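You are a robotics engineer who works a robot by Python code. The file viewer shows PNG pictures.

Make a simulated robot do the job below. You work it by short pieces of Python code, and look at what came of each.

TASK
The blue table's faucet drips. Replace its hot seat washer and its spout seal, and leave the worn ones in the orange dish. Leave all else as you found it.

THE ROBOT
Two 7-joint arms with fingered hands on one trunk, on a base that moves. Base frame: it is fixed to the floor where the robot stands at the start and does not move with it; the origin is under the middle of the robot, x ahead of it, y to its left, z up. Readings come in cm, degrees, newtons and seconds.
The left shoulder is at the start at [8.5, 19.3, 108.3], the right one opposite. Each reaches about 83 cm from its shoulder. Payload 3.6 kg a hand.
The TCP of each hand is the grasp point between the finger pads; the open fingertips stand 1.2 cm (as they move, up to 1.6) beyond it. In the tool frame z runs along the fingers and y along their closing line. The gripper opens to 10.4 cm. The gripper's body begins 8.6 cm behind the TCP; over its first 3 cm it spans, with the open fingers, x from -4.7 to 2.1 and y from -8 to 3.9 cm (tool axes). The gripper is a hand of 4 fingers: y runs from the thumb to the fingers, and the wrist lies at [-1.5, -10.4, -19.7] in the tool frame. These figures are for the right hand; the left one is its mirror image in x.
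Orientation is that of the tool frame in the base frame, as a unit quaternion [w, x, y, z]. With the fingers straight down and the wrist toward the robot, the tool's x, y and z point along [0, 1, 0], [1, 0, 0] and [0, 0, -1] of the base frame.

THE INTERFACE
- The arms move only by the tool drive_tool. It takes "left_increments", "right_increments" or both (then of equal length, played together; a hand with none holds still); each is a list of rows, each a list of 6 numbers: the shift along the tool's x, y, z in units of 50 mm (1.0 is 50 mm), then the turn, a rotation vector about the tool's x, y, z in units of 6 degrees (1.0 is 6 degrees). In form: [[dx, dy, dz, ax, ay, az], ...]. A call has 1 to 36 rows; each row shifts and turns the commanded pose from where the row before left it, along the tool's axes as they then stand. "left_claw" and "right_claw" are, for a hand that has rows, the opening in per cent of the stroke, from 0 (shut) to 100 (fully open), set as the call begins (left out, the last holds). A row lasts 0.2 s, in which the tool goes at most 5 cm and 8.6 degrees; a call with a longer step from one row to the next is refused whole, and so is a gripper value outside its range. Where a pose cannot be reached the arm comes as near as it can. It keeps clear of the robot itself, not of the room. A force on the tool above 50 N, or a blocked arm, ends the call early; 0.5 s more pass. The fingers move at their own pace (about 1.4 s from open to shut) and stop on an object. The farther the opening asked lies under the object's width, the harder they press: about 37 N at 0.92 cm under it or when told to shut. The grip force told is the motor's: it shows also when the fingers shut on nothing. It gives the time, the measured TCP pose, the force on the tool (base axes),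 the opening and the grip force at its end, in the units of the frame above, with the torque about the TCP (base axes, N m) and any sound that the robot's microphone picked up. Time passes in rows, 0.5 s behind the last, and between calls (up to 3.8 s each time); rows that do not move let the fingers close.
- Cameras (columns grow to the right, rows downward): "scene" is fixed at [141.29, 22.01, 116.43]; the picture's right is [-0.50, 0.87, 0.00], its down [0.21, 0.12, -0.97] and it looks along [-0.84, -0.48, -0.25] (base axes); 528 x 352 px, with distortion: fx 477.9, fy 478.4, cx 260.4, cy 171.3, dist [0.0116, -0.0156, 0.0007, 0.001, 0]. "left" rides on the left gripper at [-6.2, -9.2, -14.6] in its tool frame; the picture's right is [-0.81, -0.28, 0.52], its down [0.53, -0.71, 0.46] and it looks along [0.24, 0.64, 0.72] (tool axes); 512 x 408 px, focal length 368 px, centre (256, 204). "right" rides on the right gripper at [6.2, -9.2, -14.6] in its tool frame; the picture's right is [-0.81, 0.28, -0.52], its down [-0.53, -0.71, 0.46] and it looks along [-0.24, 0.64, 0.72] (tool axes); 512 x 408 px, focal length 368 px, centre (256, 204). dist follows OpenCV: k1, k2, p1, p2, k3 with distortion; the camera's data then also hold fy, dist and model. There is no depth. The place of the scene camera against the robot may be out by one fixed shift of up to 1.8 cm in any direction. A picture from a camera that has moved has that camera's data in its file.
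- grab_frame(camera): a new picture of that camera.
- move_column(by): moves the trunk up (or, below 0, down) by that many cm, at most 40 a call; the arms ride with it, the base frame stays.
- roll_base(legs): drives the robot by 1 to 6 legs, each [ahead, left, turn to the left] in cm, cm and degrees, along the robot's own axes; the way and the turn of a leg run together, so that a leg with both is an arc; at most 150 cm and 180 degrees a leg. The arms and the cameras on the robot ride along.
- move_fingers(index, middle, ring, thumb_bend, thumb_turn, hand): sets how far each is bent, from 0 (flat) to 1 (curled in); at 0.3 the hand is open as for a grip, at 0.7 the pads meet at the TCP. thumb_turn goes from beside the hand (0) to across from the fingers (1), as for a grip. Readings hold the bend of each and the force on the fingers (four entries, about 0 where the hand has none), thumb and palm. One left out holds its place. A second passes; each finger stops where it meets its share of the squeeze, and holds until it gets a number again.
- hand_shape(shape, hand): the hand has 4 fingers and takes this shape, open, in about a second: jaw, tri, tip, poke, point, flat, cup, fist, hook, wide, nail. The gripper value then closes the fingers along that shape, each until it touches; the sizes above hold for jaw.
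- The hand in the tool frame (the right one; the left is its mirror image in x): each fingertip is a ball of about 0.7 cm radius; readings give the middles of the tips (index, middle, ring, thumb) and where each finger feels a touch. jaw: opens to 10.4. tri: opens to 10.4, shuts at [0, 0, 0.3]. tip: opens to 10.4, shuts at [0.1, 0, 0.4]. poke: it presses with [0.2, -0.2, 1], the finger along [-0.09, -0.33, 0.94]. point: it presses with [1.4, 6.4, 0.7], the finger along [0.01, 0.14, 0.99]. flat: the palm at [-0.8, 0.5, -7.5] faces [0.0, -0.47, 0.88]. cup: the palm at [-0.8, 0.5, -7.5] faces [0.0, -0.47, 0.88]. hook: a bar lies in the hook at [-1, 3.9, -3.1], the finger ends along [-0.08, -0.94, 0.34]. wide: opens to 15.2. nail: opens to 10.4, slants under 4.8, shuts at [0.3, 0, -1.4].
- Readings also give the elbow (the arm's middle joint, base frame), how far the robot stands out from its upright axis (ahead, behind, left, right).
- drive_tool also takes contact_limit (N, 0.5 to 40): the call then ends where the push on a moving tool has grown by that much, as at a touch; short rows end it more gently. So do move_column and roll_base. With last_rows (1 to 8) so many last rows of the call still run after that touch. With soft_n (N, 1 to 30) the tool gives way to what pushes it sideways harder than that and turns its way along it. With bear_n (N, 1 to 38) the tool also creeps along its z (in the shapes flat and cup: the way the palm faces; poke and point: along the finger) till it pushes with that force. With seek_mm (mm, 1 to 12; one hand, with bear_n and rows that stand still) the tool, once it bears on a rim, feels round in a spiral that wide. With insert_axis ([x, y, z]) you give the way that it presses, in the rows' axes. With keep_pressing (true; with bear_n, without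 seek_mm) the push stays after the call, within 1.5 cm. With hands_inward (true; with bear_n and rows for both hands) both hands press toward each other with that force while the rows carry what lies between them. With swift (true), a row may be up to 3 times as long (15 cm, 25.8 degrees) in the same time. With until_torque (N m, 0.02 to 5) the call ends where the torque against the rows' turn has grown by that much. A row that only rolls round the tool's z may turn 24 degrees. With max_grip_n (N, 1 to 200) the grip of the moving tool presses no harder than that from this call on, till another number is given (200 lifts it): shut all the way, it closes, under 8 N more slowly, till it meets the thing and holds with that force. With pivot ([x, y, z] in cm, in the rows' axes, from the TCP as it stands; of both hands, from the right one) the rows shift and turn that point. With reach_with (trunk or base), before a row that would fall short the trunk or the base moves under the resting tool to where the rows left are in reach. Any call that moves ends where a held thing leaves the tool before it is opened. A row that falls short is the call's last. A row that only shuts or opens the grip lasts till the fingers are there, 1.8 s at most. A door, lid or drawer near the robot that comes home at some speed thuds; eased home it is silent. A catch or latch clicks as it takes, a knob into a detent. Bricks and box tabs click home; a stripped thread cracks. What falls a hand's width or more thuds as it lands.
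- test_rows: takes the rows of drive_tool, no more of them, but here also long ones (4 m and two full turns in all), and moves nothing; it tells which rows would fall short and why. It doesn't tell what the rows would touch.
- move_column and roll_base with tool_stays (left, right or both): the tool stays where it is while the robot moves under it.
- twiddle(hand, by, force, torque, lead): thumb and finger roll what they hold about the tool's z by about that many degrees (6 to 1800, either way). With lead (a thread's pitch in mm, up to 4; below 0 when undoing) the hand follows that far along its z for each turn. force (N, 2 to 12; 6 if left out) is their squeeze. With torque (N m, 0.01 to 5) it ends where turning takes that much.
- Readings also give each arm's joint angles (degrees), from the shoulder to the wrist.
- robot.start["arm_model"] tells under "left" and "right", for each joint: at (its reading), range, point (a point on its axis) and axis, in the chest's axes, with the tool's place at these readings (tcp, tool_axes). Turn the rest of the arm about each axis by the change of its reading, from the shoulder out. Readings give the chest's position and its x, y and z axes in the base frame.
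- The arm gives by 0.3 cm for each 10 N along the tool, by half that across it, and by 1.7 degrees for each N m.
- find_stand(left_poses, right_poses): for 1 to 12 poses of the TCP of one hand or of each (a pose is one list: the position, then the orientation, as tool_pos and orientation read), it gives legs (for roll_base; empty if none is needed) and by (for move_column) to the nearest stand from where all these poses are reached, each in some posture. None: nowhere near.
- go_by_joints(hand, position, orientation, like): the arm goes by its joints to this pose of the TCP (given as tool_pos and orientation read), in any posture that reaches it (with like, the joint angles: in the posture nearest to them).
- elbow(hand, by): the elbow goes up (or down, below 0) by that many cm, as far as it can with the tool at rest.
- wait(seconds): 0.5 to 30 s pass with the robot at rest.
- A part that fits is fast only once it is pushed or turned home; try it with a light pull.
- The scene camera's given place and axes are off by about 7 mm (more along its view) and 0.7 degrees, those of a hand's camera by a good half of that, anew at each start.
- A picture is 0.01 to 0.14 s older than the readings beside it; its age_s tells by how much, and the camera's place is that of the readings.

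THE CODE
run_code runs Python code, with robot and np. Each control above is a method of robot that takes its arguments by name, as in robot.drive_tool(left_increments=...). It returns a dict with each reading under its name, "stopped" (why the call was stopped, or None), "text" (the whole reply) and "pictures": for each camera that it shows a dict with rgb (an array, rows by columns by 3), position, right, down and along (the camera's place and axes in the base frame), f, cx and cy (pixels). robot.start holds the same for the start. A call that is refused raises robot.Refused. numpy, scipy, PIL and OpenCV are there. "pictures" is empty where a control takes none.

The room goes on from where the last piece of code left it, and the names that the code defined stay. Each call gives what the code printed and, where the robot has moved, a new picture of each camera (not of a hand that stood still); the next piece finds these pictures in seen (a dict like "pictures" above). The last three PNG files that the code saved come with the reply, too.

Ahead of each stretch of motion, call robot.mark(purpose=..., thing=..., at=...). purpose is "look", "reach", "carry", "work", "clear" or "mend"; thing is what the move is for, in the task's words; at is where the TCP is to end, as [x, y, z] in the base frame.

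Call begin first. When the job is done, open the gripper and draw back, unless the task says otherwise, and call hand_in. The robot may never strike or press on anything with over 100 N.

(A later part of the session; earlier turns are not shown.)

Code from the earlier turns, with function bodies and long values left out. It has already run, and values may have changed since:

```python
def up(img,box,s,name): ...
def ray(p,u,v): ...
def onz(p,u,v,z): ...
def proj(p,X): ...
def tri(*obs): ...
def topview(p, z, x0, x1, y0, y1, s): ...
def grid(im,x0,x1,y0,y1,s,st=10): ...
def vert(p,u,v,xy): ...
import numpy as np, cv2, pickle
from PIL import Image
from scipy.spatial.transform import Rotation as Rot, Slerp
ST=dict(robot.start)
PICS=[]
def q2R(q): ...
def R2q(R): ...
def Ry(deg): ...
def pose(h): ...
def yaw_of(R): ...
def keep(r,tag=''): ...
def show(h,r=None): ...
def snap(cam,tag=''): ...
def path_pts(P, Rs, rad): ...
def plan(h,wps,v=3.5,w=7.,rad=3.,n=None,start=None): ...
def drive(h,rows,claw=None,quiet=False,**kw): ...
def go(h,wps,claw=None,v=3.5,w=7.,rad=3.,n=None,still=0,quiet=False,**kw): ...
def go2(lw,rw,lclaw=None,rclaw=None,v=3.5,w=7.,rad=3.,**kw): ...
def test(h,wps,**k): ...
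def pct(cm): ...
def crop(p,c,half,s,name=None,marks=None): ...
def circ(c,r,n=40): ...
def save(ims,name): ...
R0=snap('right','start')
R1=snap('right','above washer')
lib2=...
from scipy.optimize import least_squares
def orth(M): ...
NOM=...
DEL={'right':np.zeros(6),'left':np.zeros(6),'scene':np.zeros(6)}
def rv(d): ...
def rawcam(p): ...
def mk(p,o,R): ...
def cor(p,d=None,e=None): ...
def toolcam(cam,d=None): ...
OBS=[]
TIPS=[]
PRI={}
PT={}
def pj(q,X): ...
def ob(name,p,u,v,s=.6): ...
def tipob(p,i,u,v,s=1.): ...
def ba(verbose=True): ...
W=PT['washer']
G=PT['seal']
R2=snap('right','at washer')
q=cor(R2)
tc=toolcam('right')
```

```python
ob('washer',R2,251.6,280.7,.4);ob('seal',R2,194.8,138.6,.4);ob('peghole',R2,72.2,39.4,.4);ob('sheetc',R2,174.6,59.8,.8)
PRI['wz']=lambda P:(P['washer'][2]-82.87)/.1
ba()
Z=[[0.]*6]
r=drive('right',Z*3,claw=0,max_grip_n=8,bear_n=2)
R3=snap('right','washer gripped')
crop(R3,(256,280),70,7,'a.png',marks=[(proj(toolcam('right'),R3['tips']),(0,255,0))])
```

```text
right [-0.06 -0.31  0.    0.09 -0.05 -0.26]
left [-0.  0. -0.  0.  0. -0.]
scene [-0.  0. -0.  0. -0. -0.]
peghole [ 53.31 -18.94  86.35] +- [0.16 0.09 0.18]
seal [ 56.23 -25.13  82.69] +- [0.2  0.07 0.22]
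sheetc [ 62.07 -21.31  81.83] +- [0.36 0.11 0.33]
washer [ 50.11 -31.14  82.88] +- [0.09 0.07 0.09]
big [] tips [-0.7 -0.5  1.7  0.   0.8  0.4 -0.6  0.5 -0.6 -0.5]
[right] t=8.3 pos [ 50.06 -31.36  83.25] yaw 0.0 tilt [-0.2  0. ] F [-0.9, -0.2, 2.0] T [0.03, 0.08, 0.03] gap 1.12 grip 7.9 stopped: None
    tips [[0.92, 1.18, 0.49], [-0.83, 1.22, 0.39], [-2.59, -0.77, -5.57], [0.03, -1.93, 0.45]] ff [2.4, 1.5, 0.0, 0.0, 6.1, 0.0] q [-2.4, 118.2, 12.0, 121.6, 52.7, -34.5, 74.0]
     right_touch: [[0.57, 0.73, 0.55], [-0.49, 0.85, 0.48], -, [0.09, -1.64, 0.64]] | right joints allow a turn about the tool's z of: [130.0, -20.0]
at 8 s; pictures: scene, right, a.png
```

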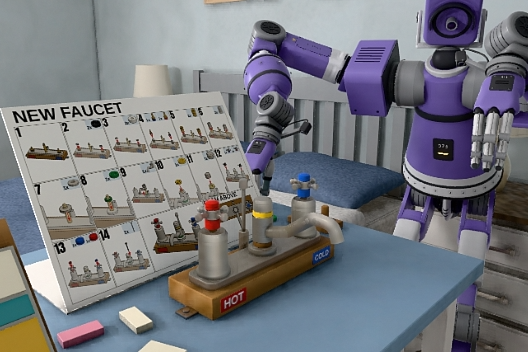

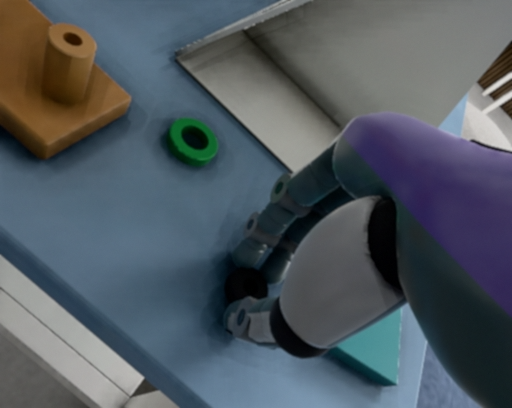

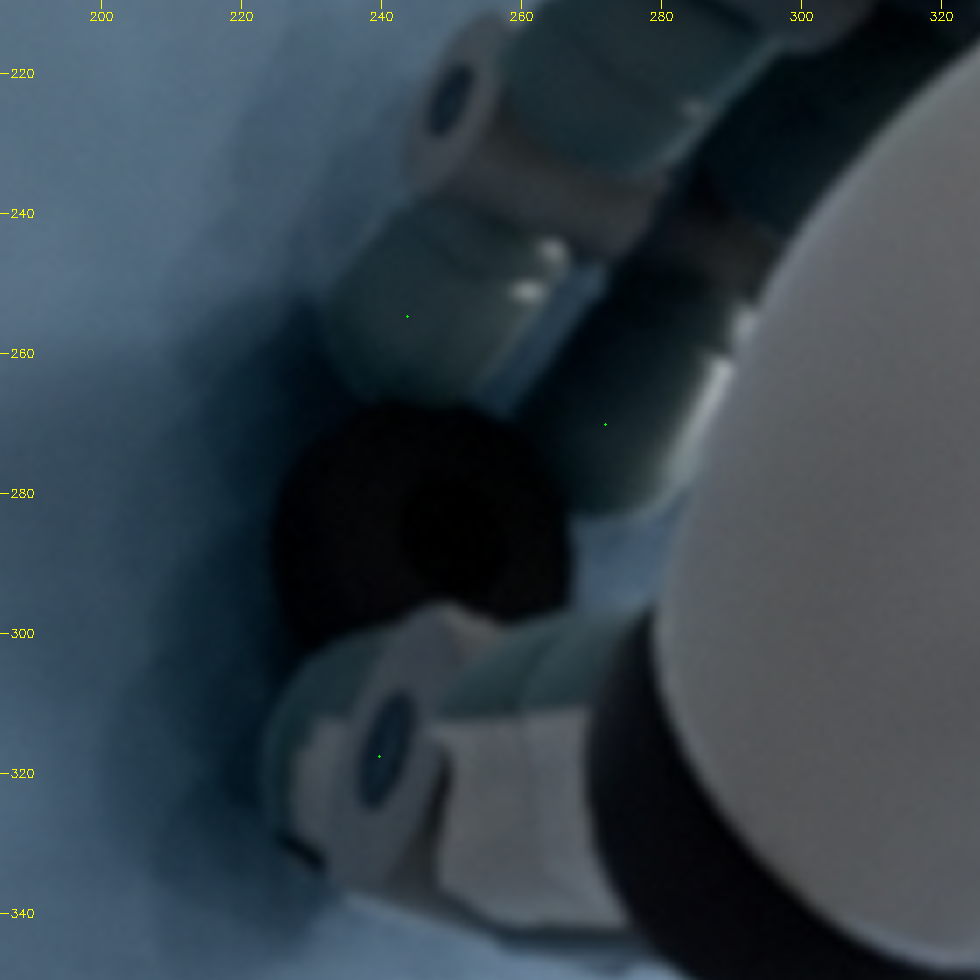

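```python
robot.mark(purpose='carry',thing='new seat washer',at=[45,-30,99])
p,R=pose('right')
rows=[[0,0,-.1,0,0,0],[0,0,-.16,0,0,0]]
rows+=plan('right',[(p+[0,0,7],0),([45,-30,99],0)],start=(p+[0,0,1.3],R),rad=5)
r=drive('right',rows)
R4=snap('right','washer lifted')
im=crop(R4,(256,280),70,7,marks=[(proj(toolcam('right'),R4['tips']),(0,255,0))])
Image.fromarray((255*(im/255.)**.6).astype(np.uint8)).save('a.png')
# table frame
C0=np.array([78.6,-13.6]);ang=np.radians(-13)
U=np.array([np.cos(ang),np.sin(ang),0]);Wd=np.array([np.sin(ang),-np.cos(ang),0])
def T(w,u,z): return np.array([*C0,0])+w*Wd+u*U+[0,0,z]
def iT(p): d=np.array(p)-[*C0,0]; return np.array([d@Wd,d@U,d[2]])
YF=-103.
print(iT(PT['seal']),iT(PT['peghole']),iT(PT['sheetc']))
def ps(w,u,z,y): return [*map(float,T(w,u,z)),*map(float,R2q(Ry(YF+y)))]
r=robot.find_stand(left_poses=[ps(0,11,86,0),ps(0,11,104,0),ps(-15,30,86,0),ps(-17,8,83,0),ps(0,0,87,-30)],right_poses=[ps(0,11,86,30),ps(16,-19,83,0),ps(0,0,100,0),ps(5,-23,86,0)])
print({k:v for k,v in r.items() if k!='pictures'})
```

```text
[right] t=10.4 pos [ 44.95 -29.94  99.03] yaw 0.0 tilt [0. 0.] F [-0.6, 0.0, 0.1] T [0.02, -0.01, 0.0] gap 0.92 grip 5.3 stopped: None
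    tips [[0.86, 0.86, 0.24], [-0.86, 0.93, 0.44], [-2.56, -0.52, -6.53], [-0.04, -1.21, 0.26]] ff [1.9, 2.2, 0.0, 0.1, 4.1, 0.1] q [38.0, 125.1, -0.3, 130.2, 91.5, -43.3, 50.1]
     right_touch: [[0.8, 0.35, 0.45], [-0.49, 0.6, 0.81], -, [0.06, -1.33, 1.05]] | right joints allow a turn about the tool's z of: [140.0, -200.0]
[ 16.27 -19.2   82.69] [ 10.89 -23.44  86.35] [ 11.23 -14.37  81.83]
{'stopped': None, 'text': 'legs: [[75.0, 37.5, 0.0], [0.0, 0.0, -60.0]]\nby: 0.0', 'legs': [[75.0, 37.5, 0.0], [0.0, 0.0, -60.0]], 'by': 0.0}
at 10 s; pictures: scene, right, a.png
```

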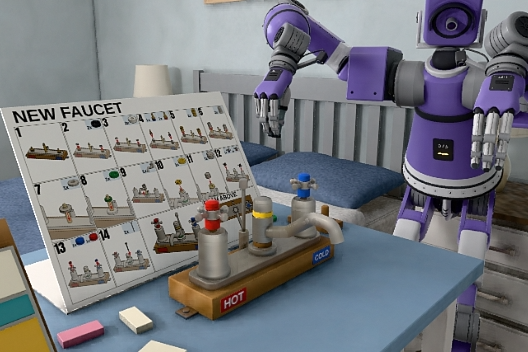

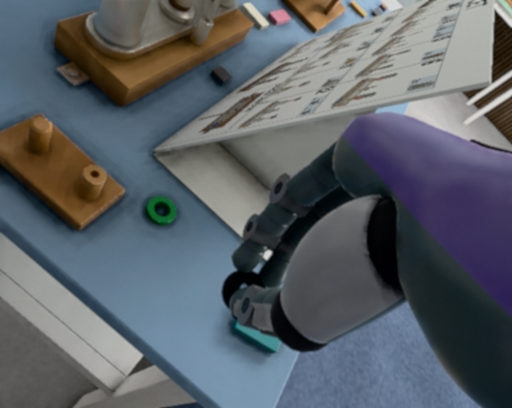

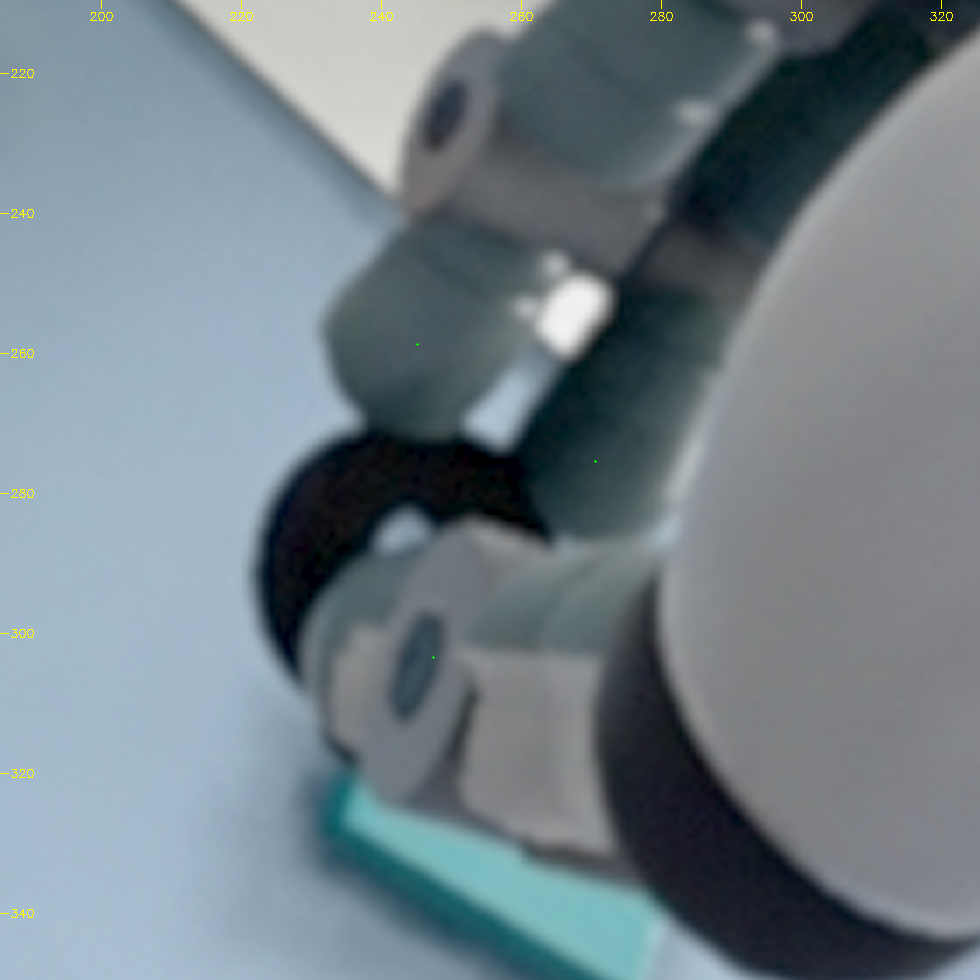

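```python
robot.mark(purpose='mend',thing='new seat washer',at=[50.3,-31.0,83.7])
r=go('right',[([50.3,-31.0,92],0),([50.3,-31.0,85.0],0)],rad=5)
R5=snap('right','washer lowering')
im=crop(R5,(256,280),70,7,marks=[(proj(toolcam('right'),R5['tips']),(0,255,0))])
r=go('right',[([50.3,-31.0,83.2],0)],v=.2,contact_limit=2.)
R6=snap('right','washer lowered')
im2=crop(R6,(256,280),70,7,marks=[(proj(toolcam('right'),R6['tips']),(0,255,0))])
Image.fromarray((255*(np.hstack([im,im2])/255.)**.6).astype(np.uint8)).save('a.png')
```

```text
[right] t=12.1 pos [ 50.22 -30.94  84.89] yaw 0.0 tilt [0. 0.] F [0.2, 0.1, 0.4] T [0.0, -0.01, 0.0] gap 1.09 grip 5.0 stopped: None
    tips [[0.86, 0.86, 0.24], [-0.87, 1.02, 0.36], [-2.56, -0.52, -6.53], [-0.04, -1.21, 0.26]] ff [1.8, 1.4, 0.0, 0.1, 3.5, 0.1] q [0.6, 120.2, 11.1, 121.8, 56.7, -34.3, 72.6]
     right_touch: [[0.54, 0.5, 0.46], [-0.48, 0.62, 0.77], -, [-0.06, -1.27, 1.07]] | right joints allow a turn about the tool's z of: [130.0, -20.0]
[right] t=14.2 pos [ 50.49 -31.08  83.68] yaw 0.0 tilt [0. 0.] F [0.5, -0.5, -0.1] T [-0.01, 0.0, -0.01] gap 1.05 grip 5.6 stopped: stopped in row 8 (right hand): the force on the tool changed by as much as was asked; the commanded pose now lies on the row's line, as far along as the tool got
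    tips [[0.89, 0.96, 0.33], [-0.87, 1.02, 0.36], [-2.56, -0.52, -6.53], [-0.04, -1.21, 0.26]] ff [1.5, 1.8, 0.1, 0.0, 4.1, 0.0] q [-2.4, 119.6, 12.4, 121.1, 54.0, -34.2, 74.1]
     right_touch: [[0.63, 0.47, 0.47], [-0.52, 0.67, 0.87], -, [-0.06, -1.2, 0.99]] | right joints allow a turn about the tool's z of: [130.0, -360.0] | stopped in row 8 (right hand): the force on the tool changed by as much as was asked; the commanded pose now lies on the row's line, as far along as the tool got
at 14 s; pictures: scene, right, a.png
```

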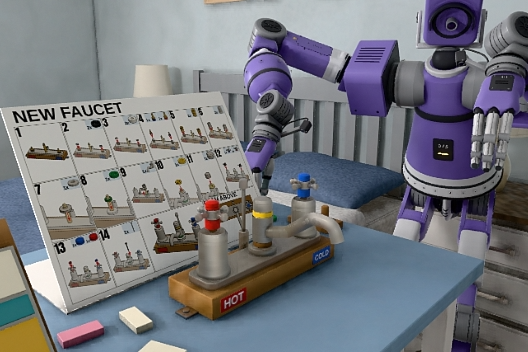

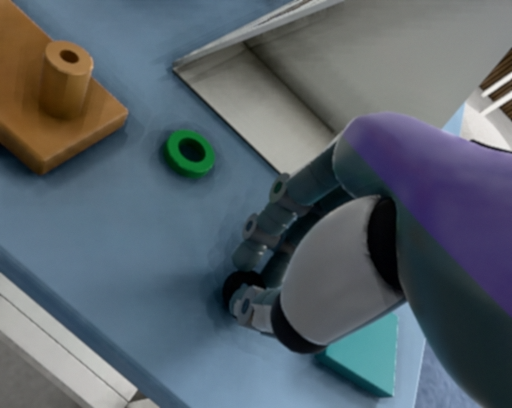

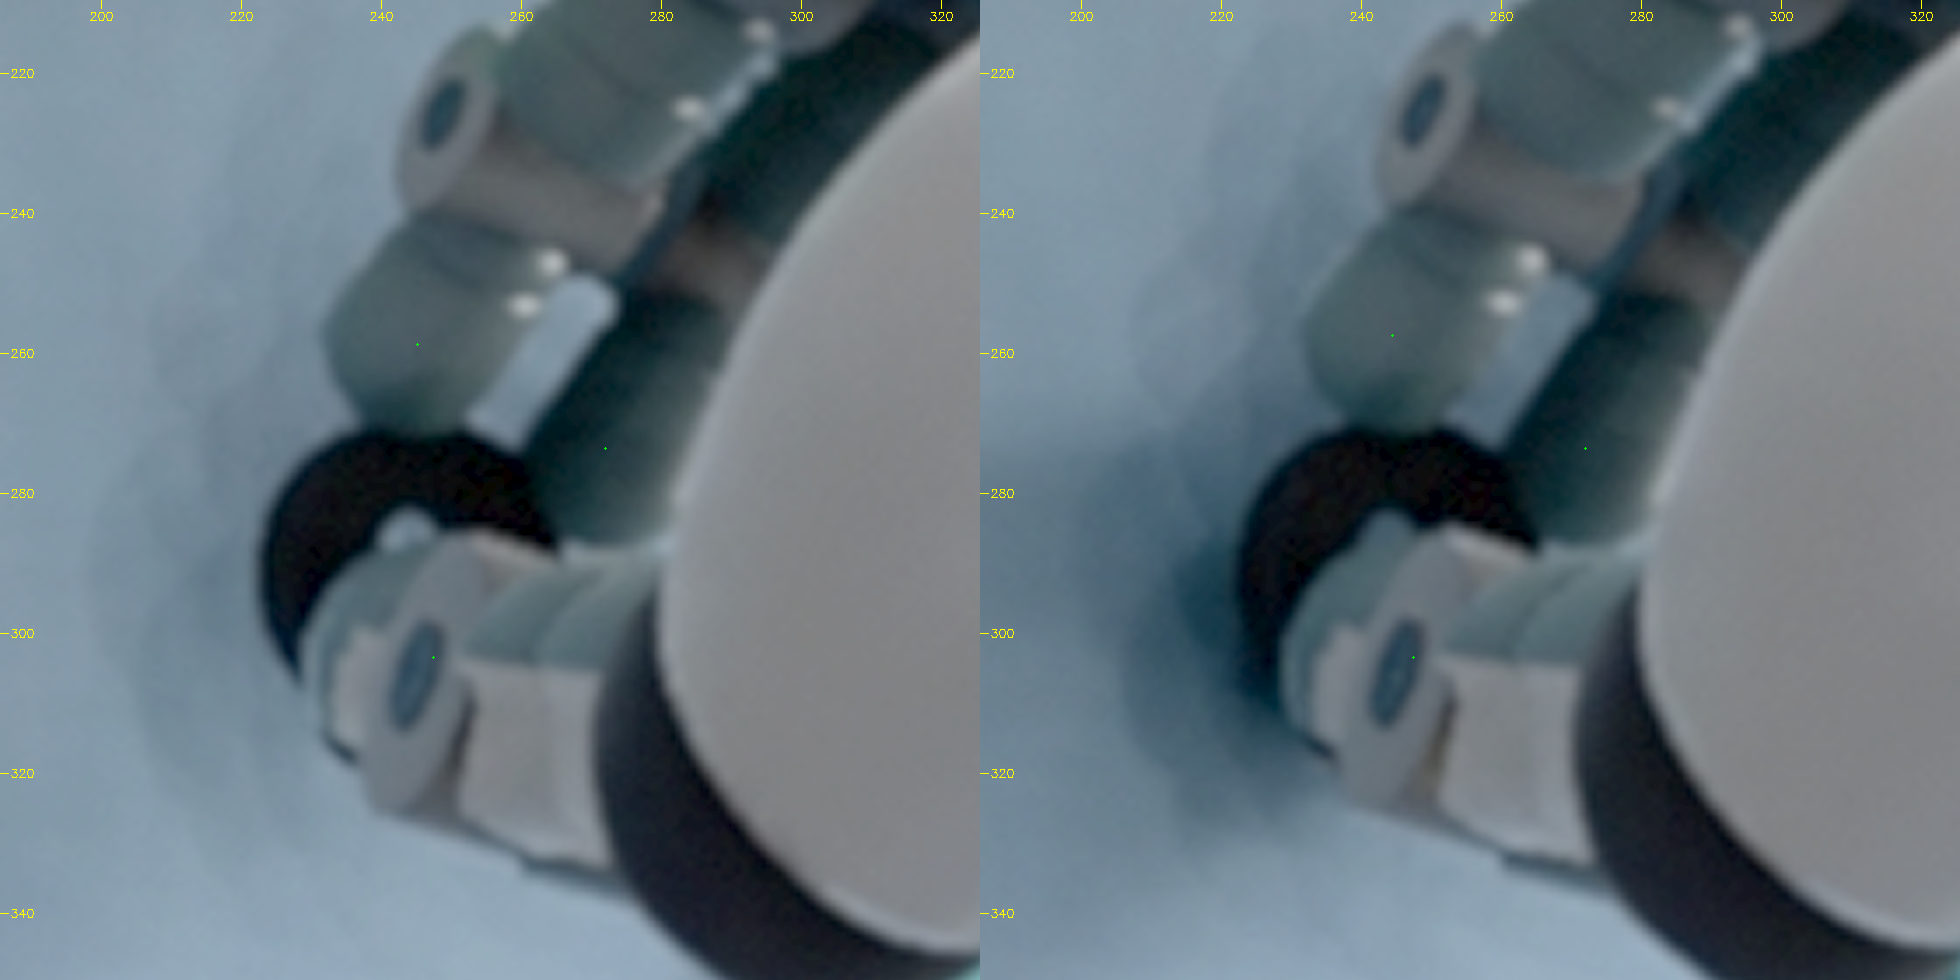

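```python
robot.mark(purpose='mend',thing='new seat washer',at=[50.2,-31.0,85.2])
r=drive('right',Z*2+[[0,0,-.1,0,0,0],[0,0,-.12,0,0,0],[0,0,-.08,0,0,0]],claw=pct(3.6),quiet=True)
r=keep(robot.hand_shape(shape='nail',hand='right'));show('right',r)
R7=snap('right','nail open');q=cor(R7)
im=crop(R7,(256,280),110,4,'a.png',marks=[(proj(toolcam('right'),R7['tips']),(0,255,0)),(proj(q,circ(PT['washer'],1.0)),(255,0,0))])
```

```text
[right] t=17.1 pos [ 50.48 -30.99  85.11] yaw 0.0 tilt [0. 0.] F [-0.2, -0.3, 0.5] T [-0.02, 0.0, 0.03] gap 9.58 grip 0.1 stopped: None
    tips [[0.17, 5.58, 0.27], [-0.92, -0.32, -4.59], [-2.52, -0.72, -5.45], [0.13, -5.94, 0.27]] ff [0.0, 0.0, 0.0, 0.0, 0.0, 0.0] q [1.2, 120.4, 10.9, 121.5, 57.9, -34.1, 71.6]
at 17 s; pictures: scene, right, a.png
```

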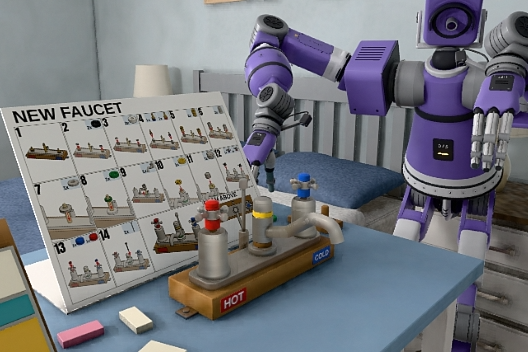

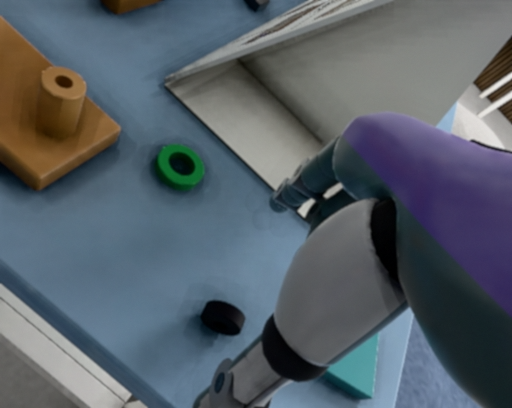

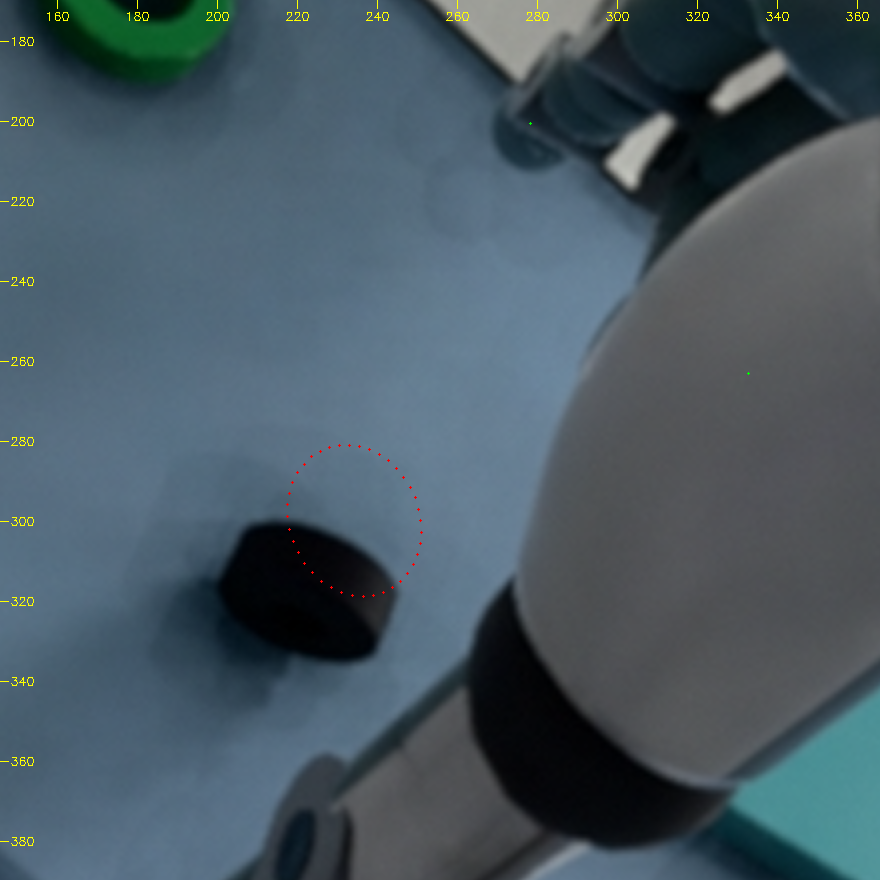

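```python
R8=snap('right','washer on edge');q=cor(R8)
c=onz(q,222.5,317.3,83.05);print(c)
def cylpts(c,a,r,h,n=40):
    a=np.array(a,float);a/=np.linalg.norm(a);b=np.cross(a,[0,0,1.]) if abs(a[2])<.9 else np.cross(a,[1.,0,0]);b/=np.linalg.norm(b);d=np.cross(a,b)
    t=np.linspace(0,2*np.pi,n,endpoint=False);ring=r*(np.outer(np.cos(t),b)+np.outer(np.sin(t),d))
    return np.vstack([c+ring+a*h/2,c+ring-a*h/2])
ims=[]
for an in (-10,0,10):
    a=[np.cos(np.radians(an)),np.sin(np.radians(an)),0]
    ims.append(crop(R8,(222,317),30,7,marks=[(proj(q,cylpts(c,a,1,.8)),(255,0,0))]))
save(ims,'a.png')
```

```text
[ 48.84 -30.8   83.05]
at 19 s; pictures: a.png
```

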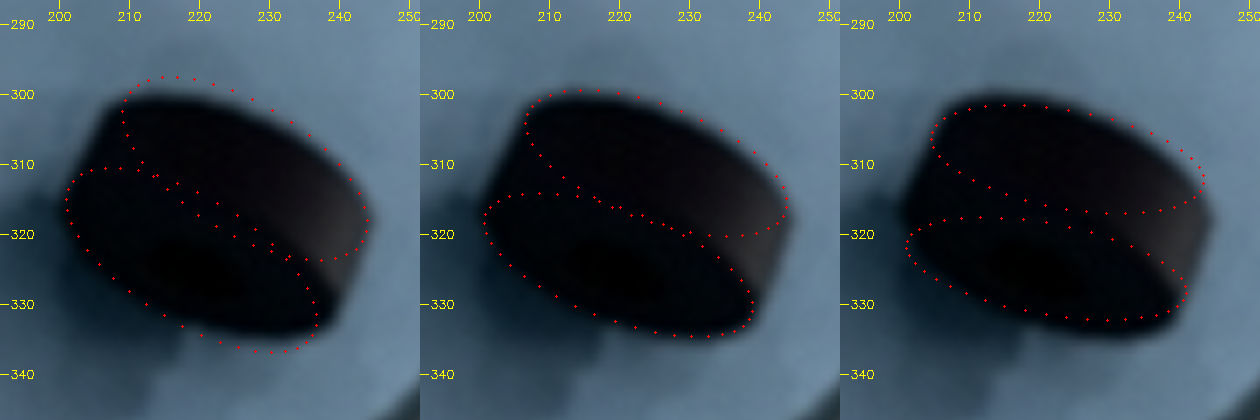

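```python
robot.mark(purpose='mend',thing='new seat washer',at=[52.2,-30.9,84.15])
r=go('right',[([50.4,-30.9,84.15],0)],claw=pct(5.2),n=4)
th=np.array(ST['right_fingertips'][3]);print(th)
r=go('right',[([48.85-th[1],-30.8-th[0],83.85+th[2]],0)],v=.4)
R9=snap('right','washer tipped');q=cor(R9)
im=crop(R9,(246,290),80,4,'a.png',marks=[(proj(toolcam('right'),R9['tips']),(0,255,0))])
```

```text
[right] t=20.5 pos [ 50.46 -30.96  84.42] yaw 0.0 tilt [0. 0.] F [0.2, 0.4, -0.4] T [-0.03, -0.02, -0.01] gap 5.64 grip 3.2 stopped: None
    tips [[-0.04, 3.29, -0.65], [-0.87, -0.32, -4.75], [-2.45, -0.72, -5.61], [0.04, -3.4, -1.08]] ff [0.0, 0.0, 0.0, 0.0, 0.0, 0.0] q [-0.8, 119.7, 11.8, 121.6, 55.4, -34.4, 73.2]
     right joints allow a turn about the tool's z of: [130.0, -20.0]
[ 0.04 -3.4  -1.08]
[right] t=22.3 pos [ 52.14 -30.8   82.74] yaw 0.0 tilt [0. 0.] F [-0.2, 0.4, 0.1] T [-0.06, -0.01, 0.01] gap 5.23 grip 0.0 stopped: None
    tips [[-0.01, 3.27, -1.09], [-0.77, -0.39, -4.67], [-2.56, -0.59, -5.54], [0.0, -3.28, -1.2]] ff [0.0, 0.0, 0.0, 0.0, 0.1, 0.0] q [-8.1, 121.8, 16.0, 117.5, 53.1, -32.6, 75.8]
     right joints allow a turn about the tool's z of: [140.0, -360.0]
at 22 s; pictures: scene, right, a.png
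```

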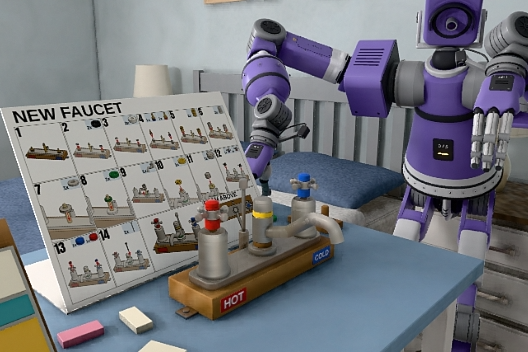

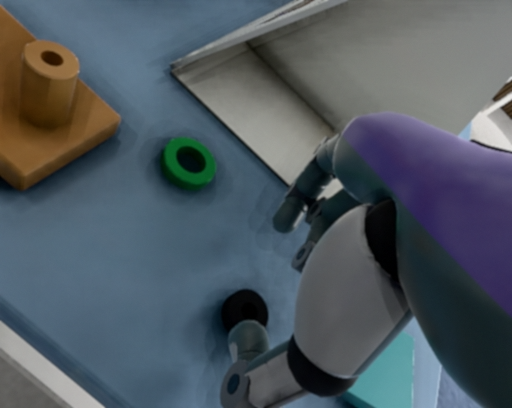

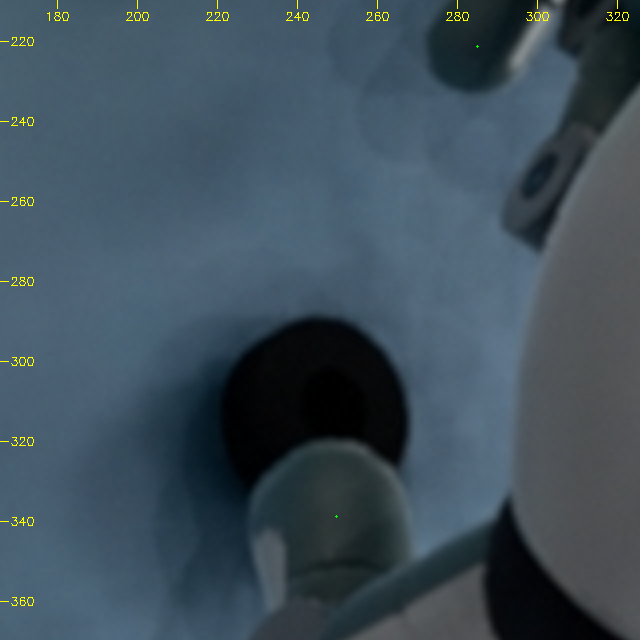

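```python
c=onz(cor(R9),248.3,310.3,82.87);print(c)
robot.mark(purpose='reach',thing='new seat washer',at=[float(c[0]),float(c[1]),81.6])
r=go('right',[([c[0],c[1]-.1,82.7],0),([c[0],c[1]-.1,82.0],0)],claw=pct(3.2),v=.5,rad=.5)
R10=snap('right','nail pre');q=cor(R10)
im=crop(R10,(266,275),70,5,'a.png',marks=[(proj(toolcam('right'),R10['tips']),(0,255,0)),(proj(q,circ(c,1.0)),(255,0,0))])
```

```text
[ 50.36 -30.82  82.87]
[right] t=24.0 pos [ 50.38 -30.92  82.  ] yaw 0.0 tilt [0. 0.] F [0.0, 0.5, 0.0] T [0.04, -0.02, 0.02] gap 3.27 grip 0.0 stopped: None
    tips [[0.19, 2.32, -1.39], [-0.77, -0.39, -4.67], [-2.56, -0.59, -5.54], [0.04, -2.42, -1.57]] ff [0.1, 0.1, 0.1, 0.0, 0.0, 0.0] q [-7.0, 118.2, 14.7, 120.7, 49.3, -34.7, 76.7]
     right joints allow a turn about the tool's z of: [130.0, -360.0]
at 24 s; pictures: scene, right, a.png
```

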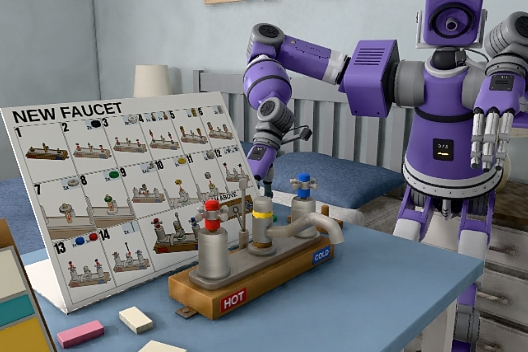

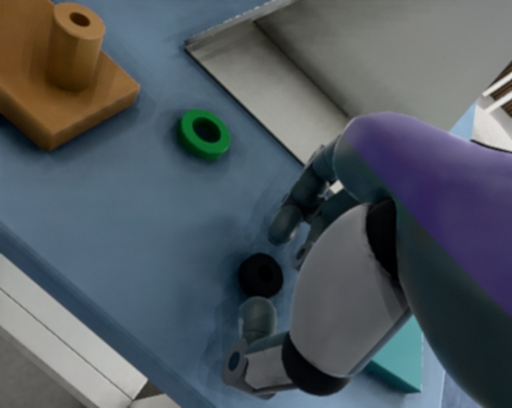

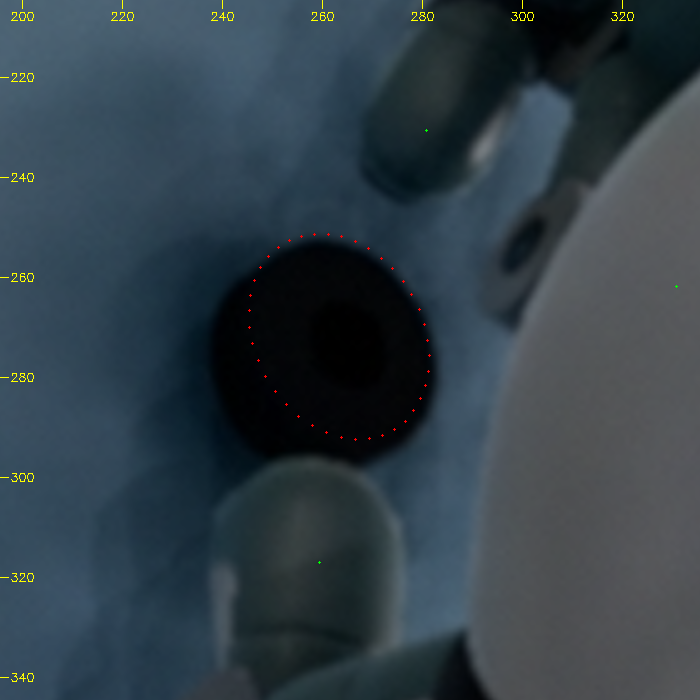

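```python
tc=toolcam('right');ct=onz(tc,265,273.2,-.87);print(ct)
dx=(ct[0]-.17)/5;dy=(ct[1]+.05)/5
r=drive('right',[[dx,dy,.06,0,0,0]]+Z*4,bear_n=3)
R11=snap('right','nail down')
r=drive('right',Z*3,claw=0,max_grip_n=5,bear_n=3)
R12=snap('right','nail shut')
def gam(im,g=.6): return (255*(im/255.)**g).astype(np.uint8)
save([gam(crop(p,(270,268),55,5,marks=[(proj(tc,p['tips']),(0,255,0))])) for p in (R11,R12)],'a.png')
```

```text
[ 0.08  0.01 -0.87]
[right] t=25.2 pos [ 50.53 -31.03  81.32] yaw 0.0 tilt [0.2 0. ] F [0.3, -1.1, 3.6] T [0.0, -0.04, -0.02] gap 3.26 grip 0.1 stopped: None
    tips [[0.25, 2.31, -1.54], [-0.77, -0.39, -4.67], [-2.56, -0.59, -5.54], [0.04, -2.42, -1.57]] ff [2.9, 0.0, 0.0, 0.0, 0.5, 0.0] q [-9.0, 117.8, 15.7, 120.2, 47.5, -34.5, 77.7]
     right_touch: [[0.56, 1.88, -0.72], -, -, [0.05, -2.31, -0.7]] | right joints allow a turn about the tool's z of: [130.0, -360.0]
[right] t=26.3 pos [ 50.39 -31.08  81.2 ] yaw 0.0 tilt [0. 0.] F [-0.1, 0.5, 1.6] T [0.0, 0.02, -0.03] gap 1.96 grip 4.8 stopped: None
    tips [[0.34, 1.6, -1.42], [-0.87, -0.23, -4.72], [-2.53, -0.7, -5.63], [0.18, -1.87, -1.51]] ff [2.6, 0.0, 0.0, 0.0, 1.7, 0.0] q [-8.7, 117.9, 15.5, 120.2, 47.8, -34.5, 77.5]
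     right_touch: [[0.4, 1.32, -1.03], -, -, [0.21, -1.26, -1.31]] | right joints allow a turn about the tool's z of: [130.0, -360.0]
at 26 s; pictures: scene, right, a.png
```

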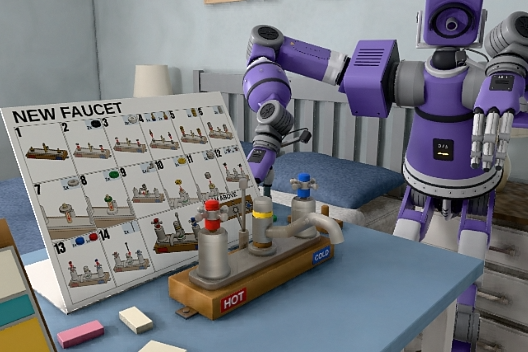

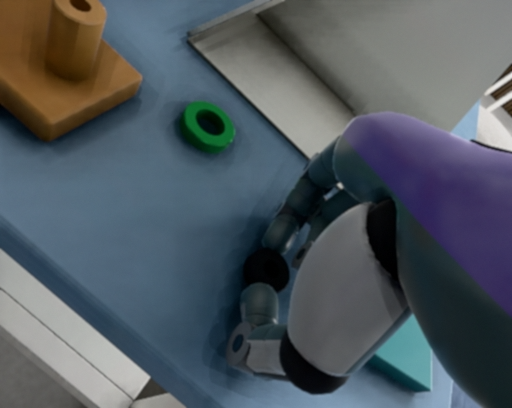

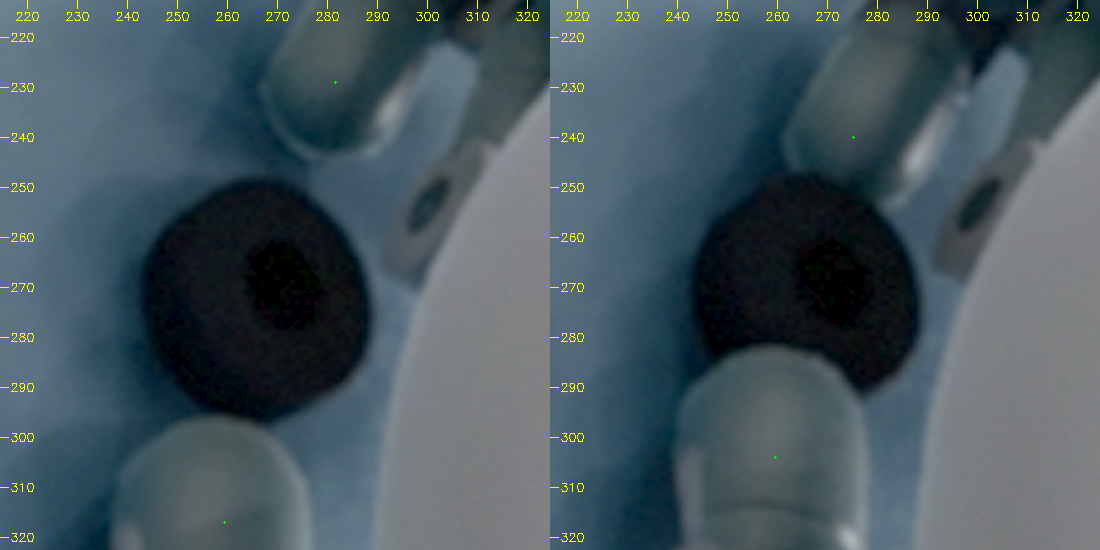

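```python
robot.mark(purpose='carry',thing='new seat washer',at=[50.4,-31.0,84.5])
r=drive('right',[[0,0,-.16,0,0,0]]*4)
R13=snap('right','nail lifted')
save([gam(crop(p,(270,268),55,5,marks=[(proj(tc,p['tips']),(0,255,0))])) for p in (R12,R13)],'a.png')
```

```text
[right] t=27.5 pos [ 50.35 -31.1   84.33] yaw 0.0 tilt [0. 0.] F [-0.1, -0.4, 1.2] T [-0.01, -0.02, -0.01] gap 1.71 grip 5.4 stopped: None
    tips [[0.34, 1.6, -1.42], [-0.84, -0.34, -5.69], [-2.48, -0.51, -6.39], [0.23, -1.7, -1.52]] ff [4.5, 0.0, 0.2, 0.0, 4.5, 0.0] q [-0.9, 119.1, 12.0, 121.5, 55.5, -34.7, 72.4]
     right_touch: [[0.32, 1.1, -1.3], -, -, [0.25, -1.1, -1.21]] | right joints allow a turn about the tool's z of: [130.0, -20.0]
at 27 s; pictures: scene, right, a.png
```

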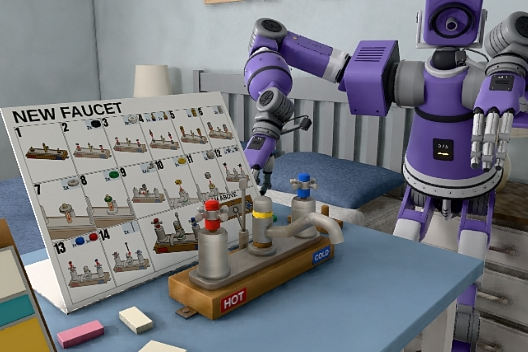

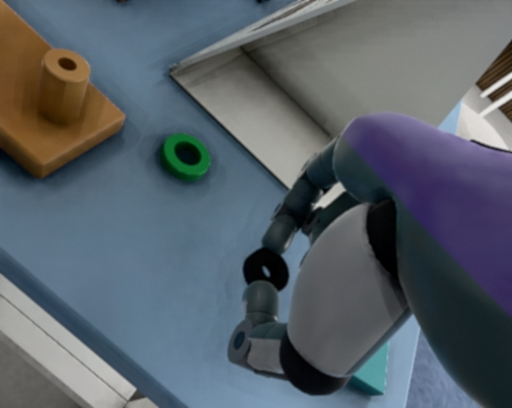

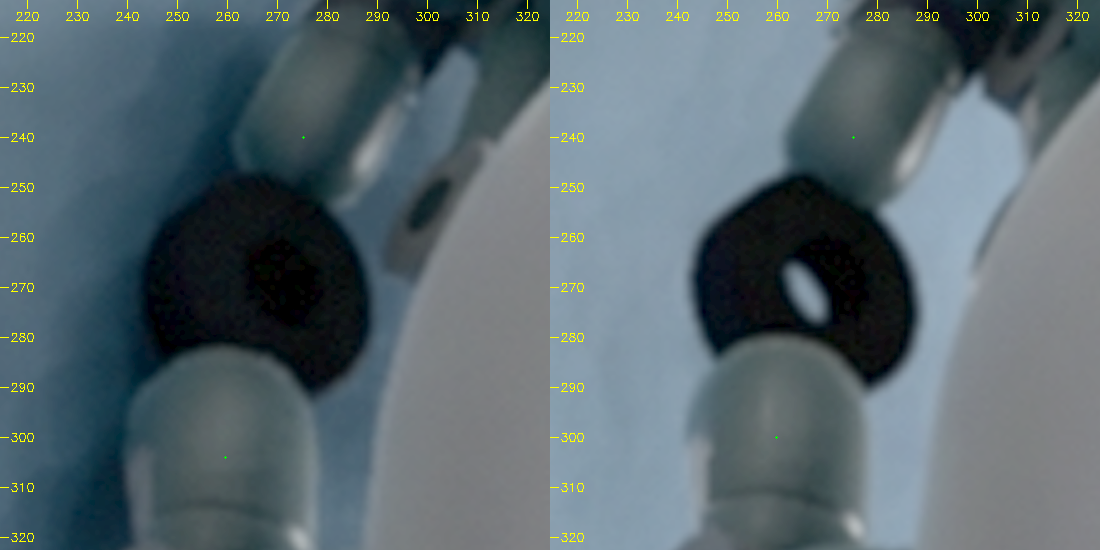

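```python
robot.mark(purpose='carry',thing='new seat washer',at=[48,-29,111])
r=go('right',[([50.3,-31,91],0),([48,-29,99],0)],rad=4)
r=keep(robot.move_column(by=12));show('right',r);show('left',r)
for k in ('chest position','chest axes','trunk travel left (down, up)','stands out','robot x, y, heading'): print(k,ST[k])
def leg_to(x,y,h):
    x0,y0,h0=ST['robot x, y, heading'];th=np.radians(h-h0);c,s=np.cos(np.radians(h0)),np.sin(np.radians(h0))
    d=np.array([[c,s],[-s,c]])@[x-x0,y-y0]
    V=np.eye(2) if abs(th)<1e-6 else np.array([[np.sin(th),-(1-np.cos(th))],[1-np.cos(th),np.sin(th)]])/th
    return [*map(float,np.linalg.solve(V,d)),float(h-h0)]
print(T(-68,0,0),leg_to(*T(-68,0,0)[:2],-103))
```

```text
[right] t=29.1 pos [ 47.99 -28.88  99.21] yaw 0.0 tilt [ 0.1 -0.1] F [0.3, 0.0, 1.1] T [-0.01, 0.02, 0.0] gap 1.7 grip 4.6 stopped: None
    tips [[0.34, 1.6, -1.42], [-0.84, -0.34, -5.69], [-2.48, -0.51, -6.39], [0.23, -1.7, -1.52]] ff [4.5, 0.0, 0.0, 0.0, 4.4, 0.0] q [28.0, 127.0, 8.2, 125.0, 92.2, -42.7, 51.2]
     right_touch: [[0.35, 1.14, -1.36], -, -, [0.13, -1.08, -1.42]] | right joints allow a turn about the tool's z of: [130.0, -200.0]
[right] t=31.1 pos [ 48.08 -29.01 110.82] yaw -0.0 tilt [0.4 0.2] F [0.4, -0.2, 0.6] T [0.03, -0.01, -0.01] gap 1.64 grip 5.1 stopped: None
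    tips [[0.31, 1.49, -1.38], [-0.79, -0.23, -5.75], [-2.48, -0.51, -6.39], [0.37, -1.76, -1.4]] ff [4.5, 0.1, 0.1, 0.0, 4.4, 0.0] q [11.2, 122.4, 17.5, 120.8, 89.3, -47.5, 50.6]
     right_touch: [[0.21, 0.97, -1.18], -, -, [0.35, -1.04, -1.45]]
[left] t=31.1 pos [ 52.19  13.93 110.97] yaw -0.0 tilt [-0.1 -0.1] F [-0.2, -0.3, 0.8] T [0.03, 0.01, 0.01] gap 10.37 grip 0.0 stopped: None
    tips [[-0.58, 5.82, 0.34], [1.09, 5.99, 0.43], [2.79, 6.02, -0.01], [0.04, -5.88, 0.26]] ff [0.1, 0.0, 0.0, 0.0, 0.0, 0.0] q [90.1, 31.3, -35.9, 115.1, 45.6, -114.9, 48.1]
     right_touch: [[0.21, 0.97, -1.18], -, -, [0.35, -1.04, -1.45]]
chest position [4.44, 0.05, 121.14]
chest axes [[0.9052, 0.0, -0.4249], [0.0, 1.0, 0.0], [0.4249, 0.0, 0.9052]]
trunk travel left (down, up) [-43.3, 10.4]
stands out [59.7, 26.0, 41.5, 53.0]
robot x, y, heading [0.38, -0.08, 0.1]
[93.9  52.66  0.  ] [19.571073635956186, 121.77929904743719, -103.1]
at 31 s; pictures: scene, right, left
```

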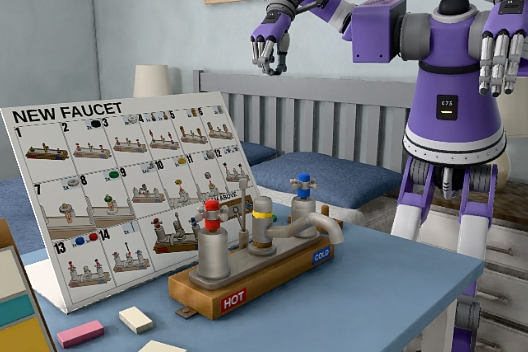

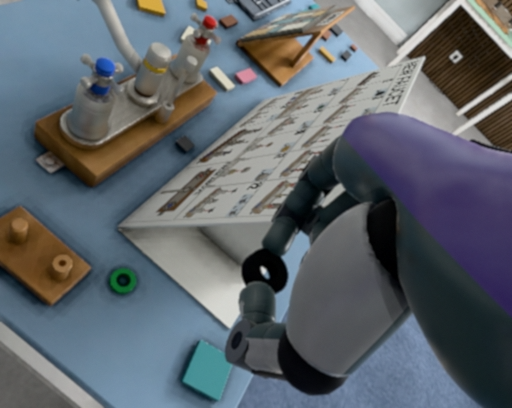

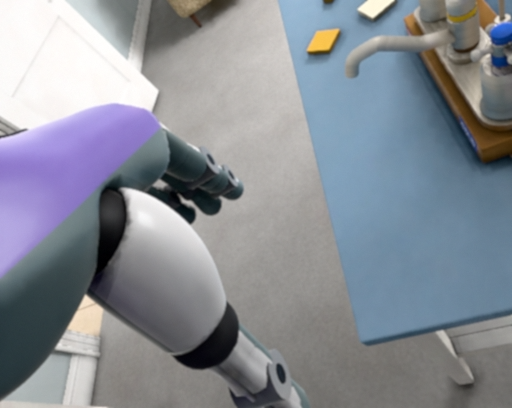

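```python
R14=snap('right','high');L1=snap('left','high');S1=snap('scene','high')
up(R14['rgb'],(20,0,400,200),4,'a.png');up(L1['rgb'],(256,0,512,170),5,'b.png');up(R14['rgb'],(340,0,512,170),4,'c.png')
```

```text
at 31 s; pictures: a.png, b.png, c.png
```

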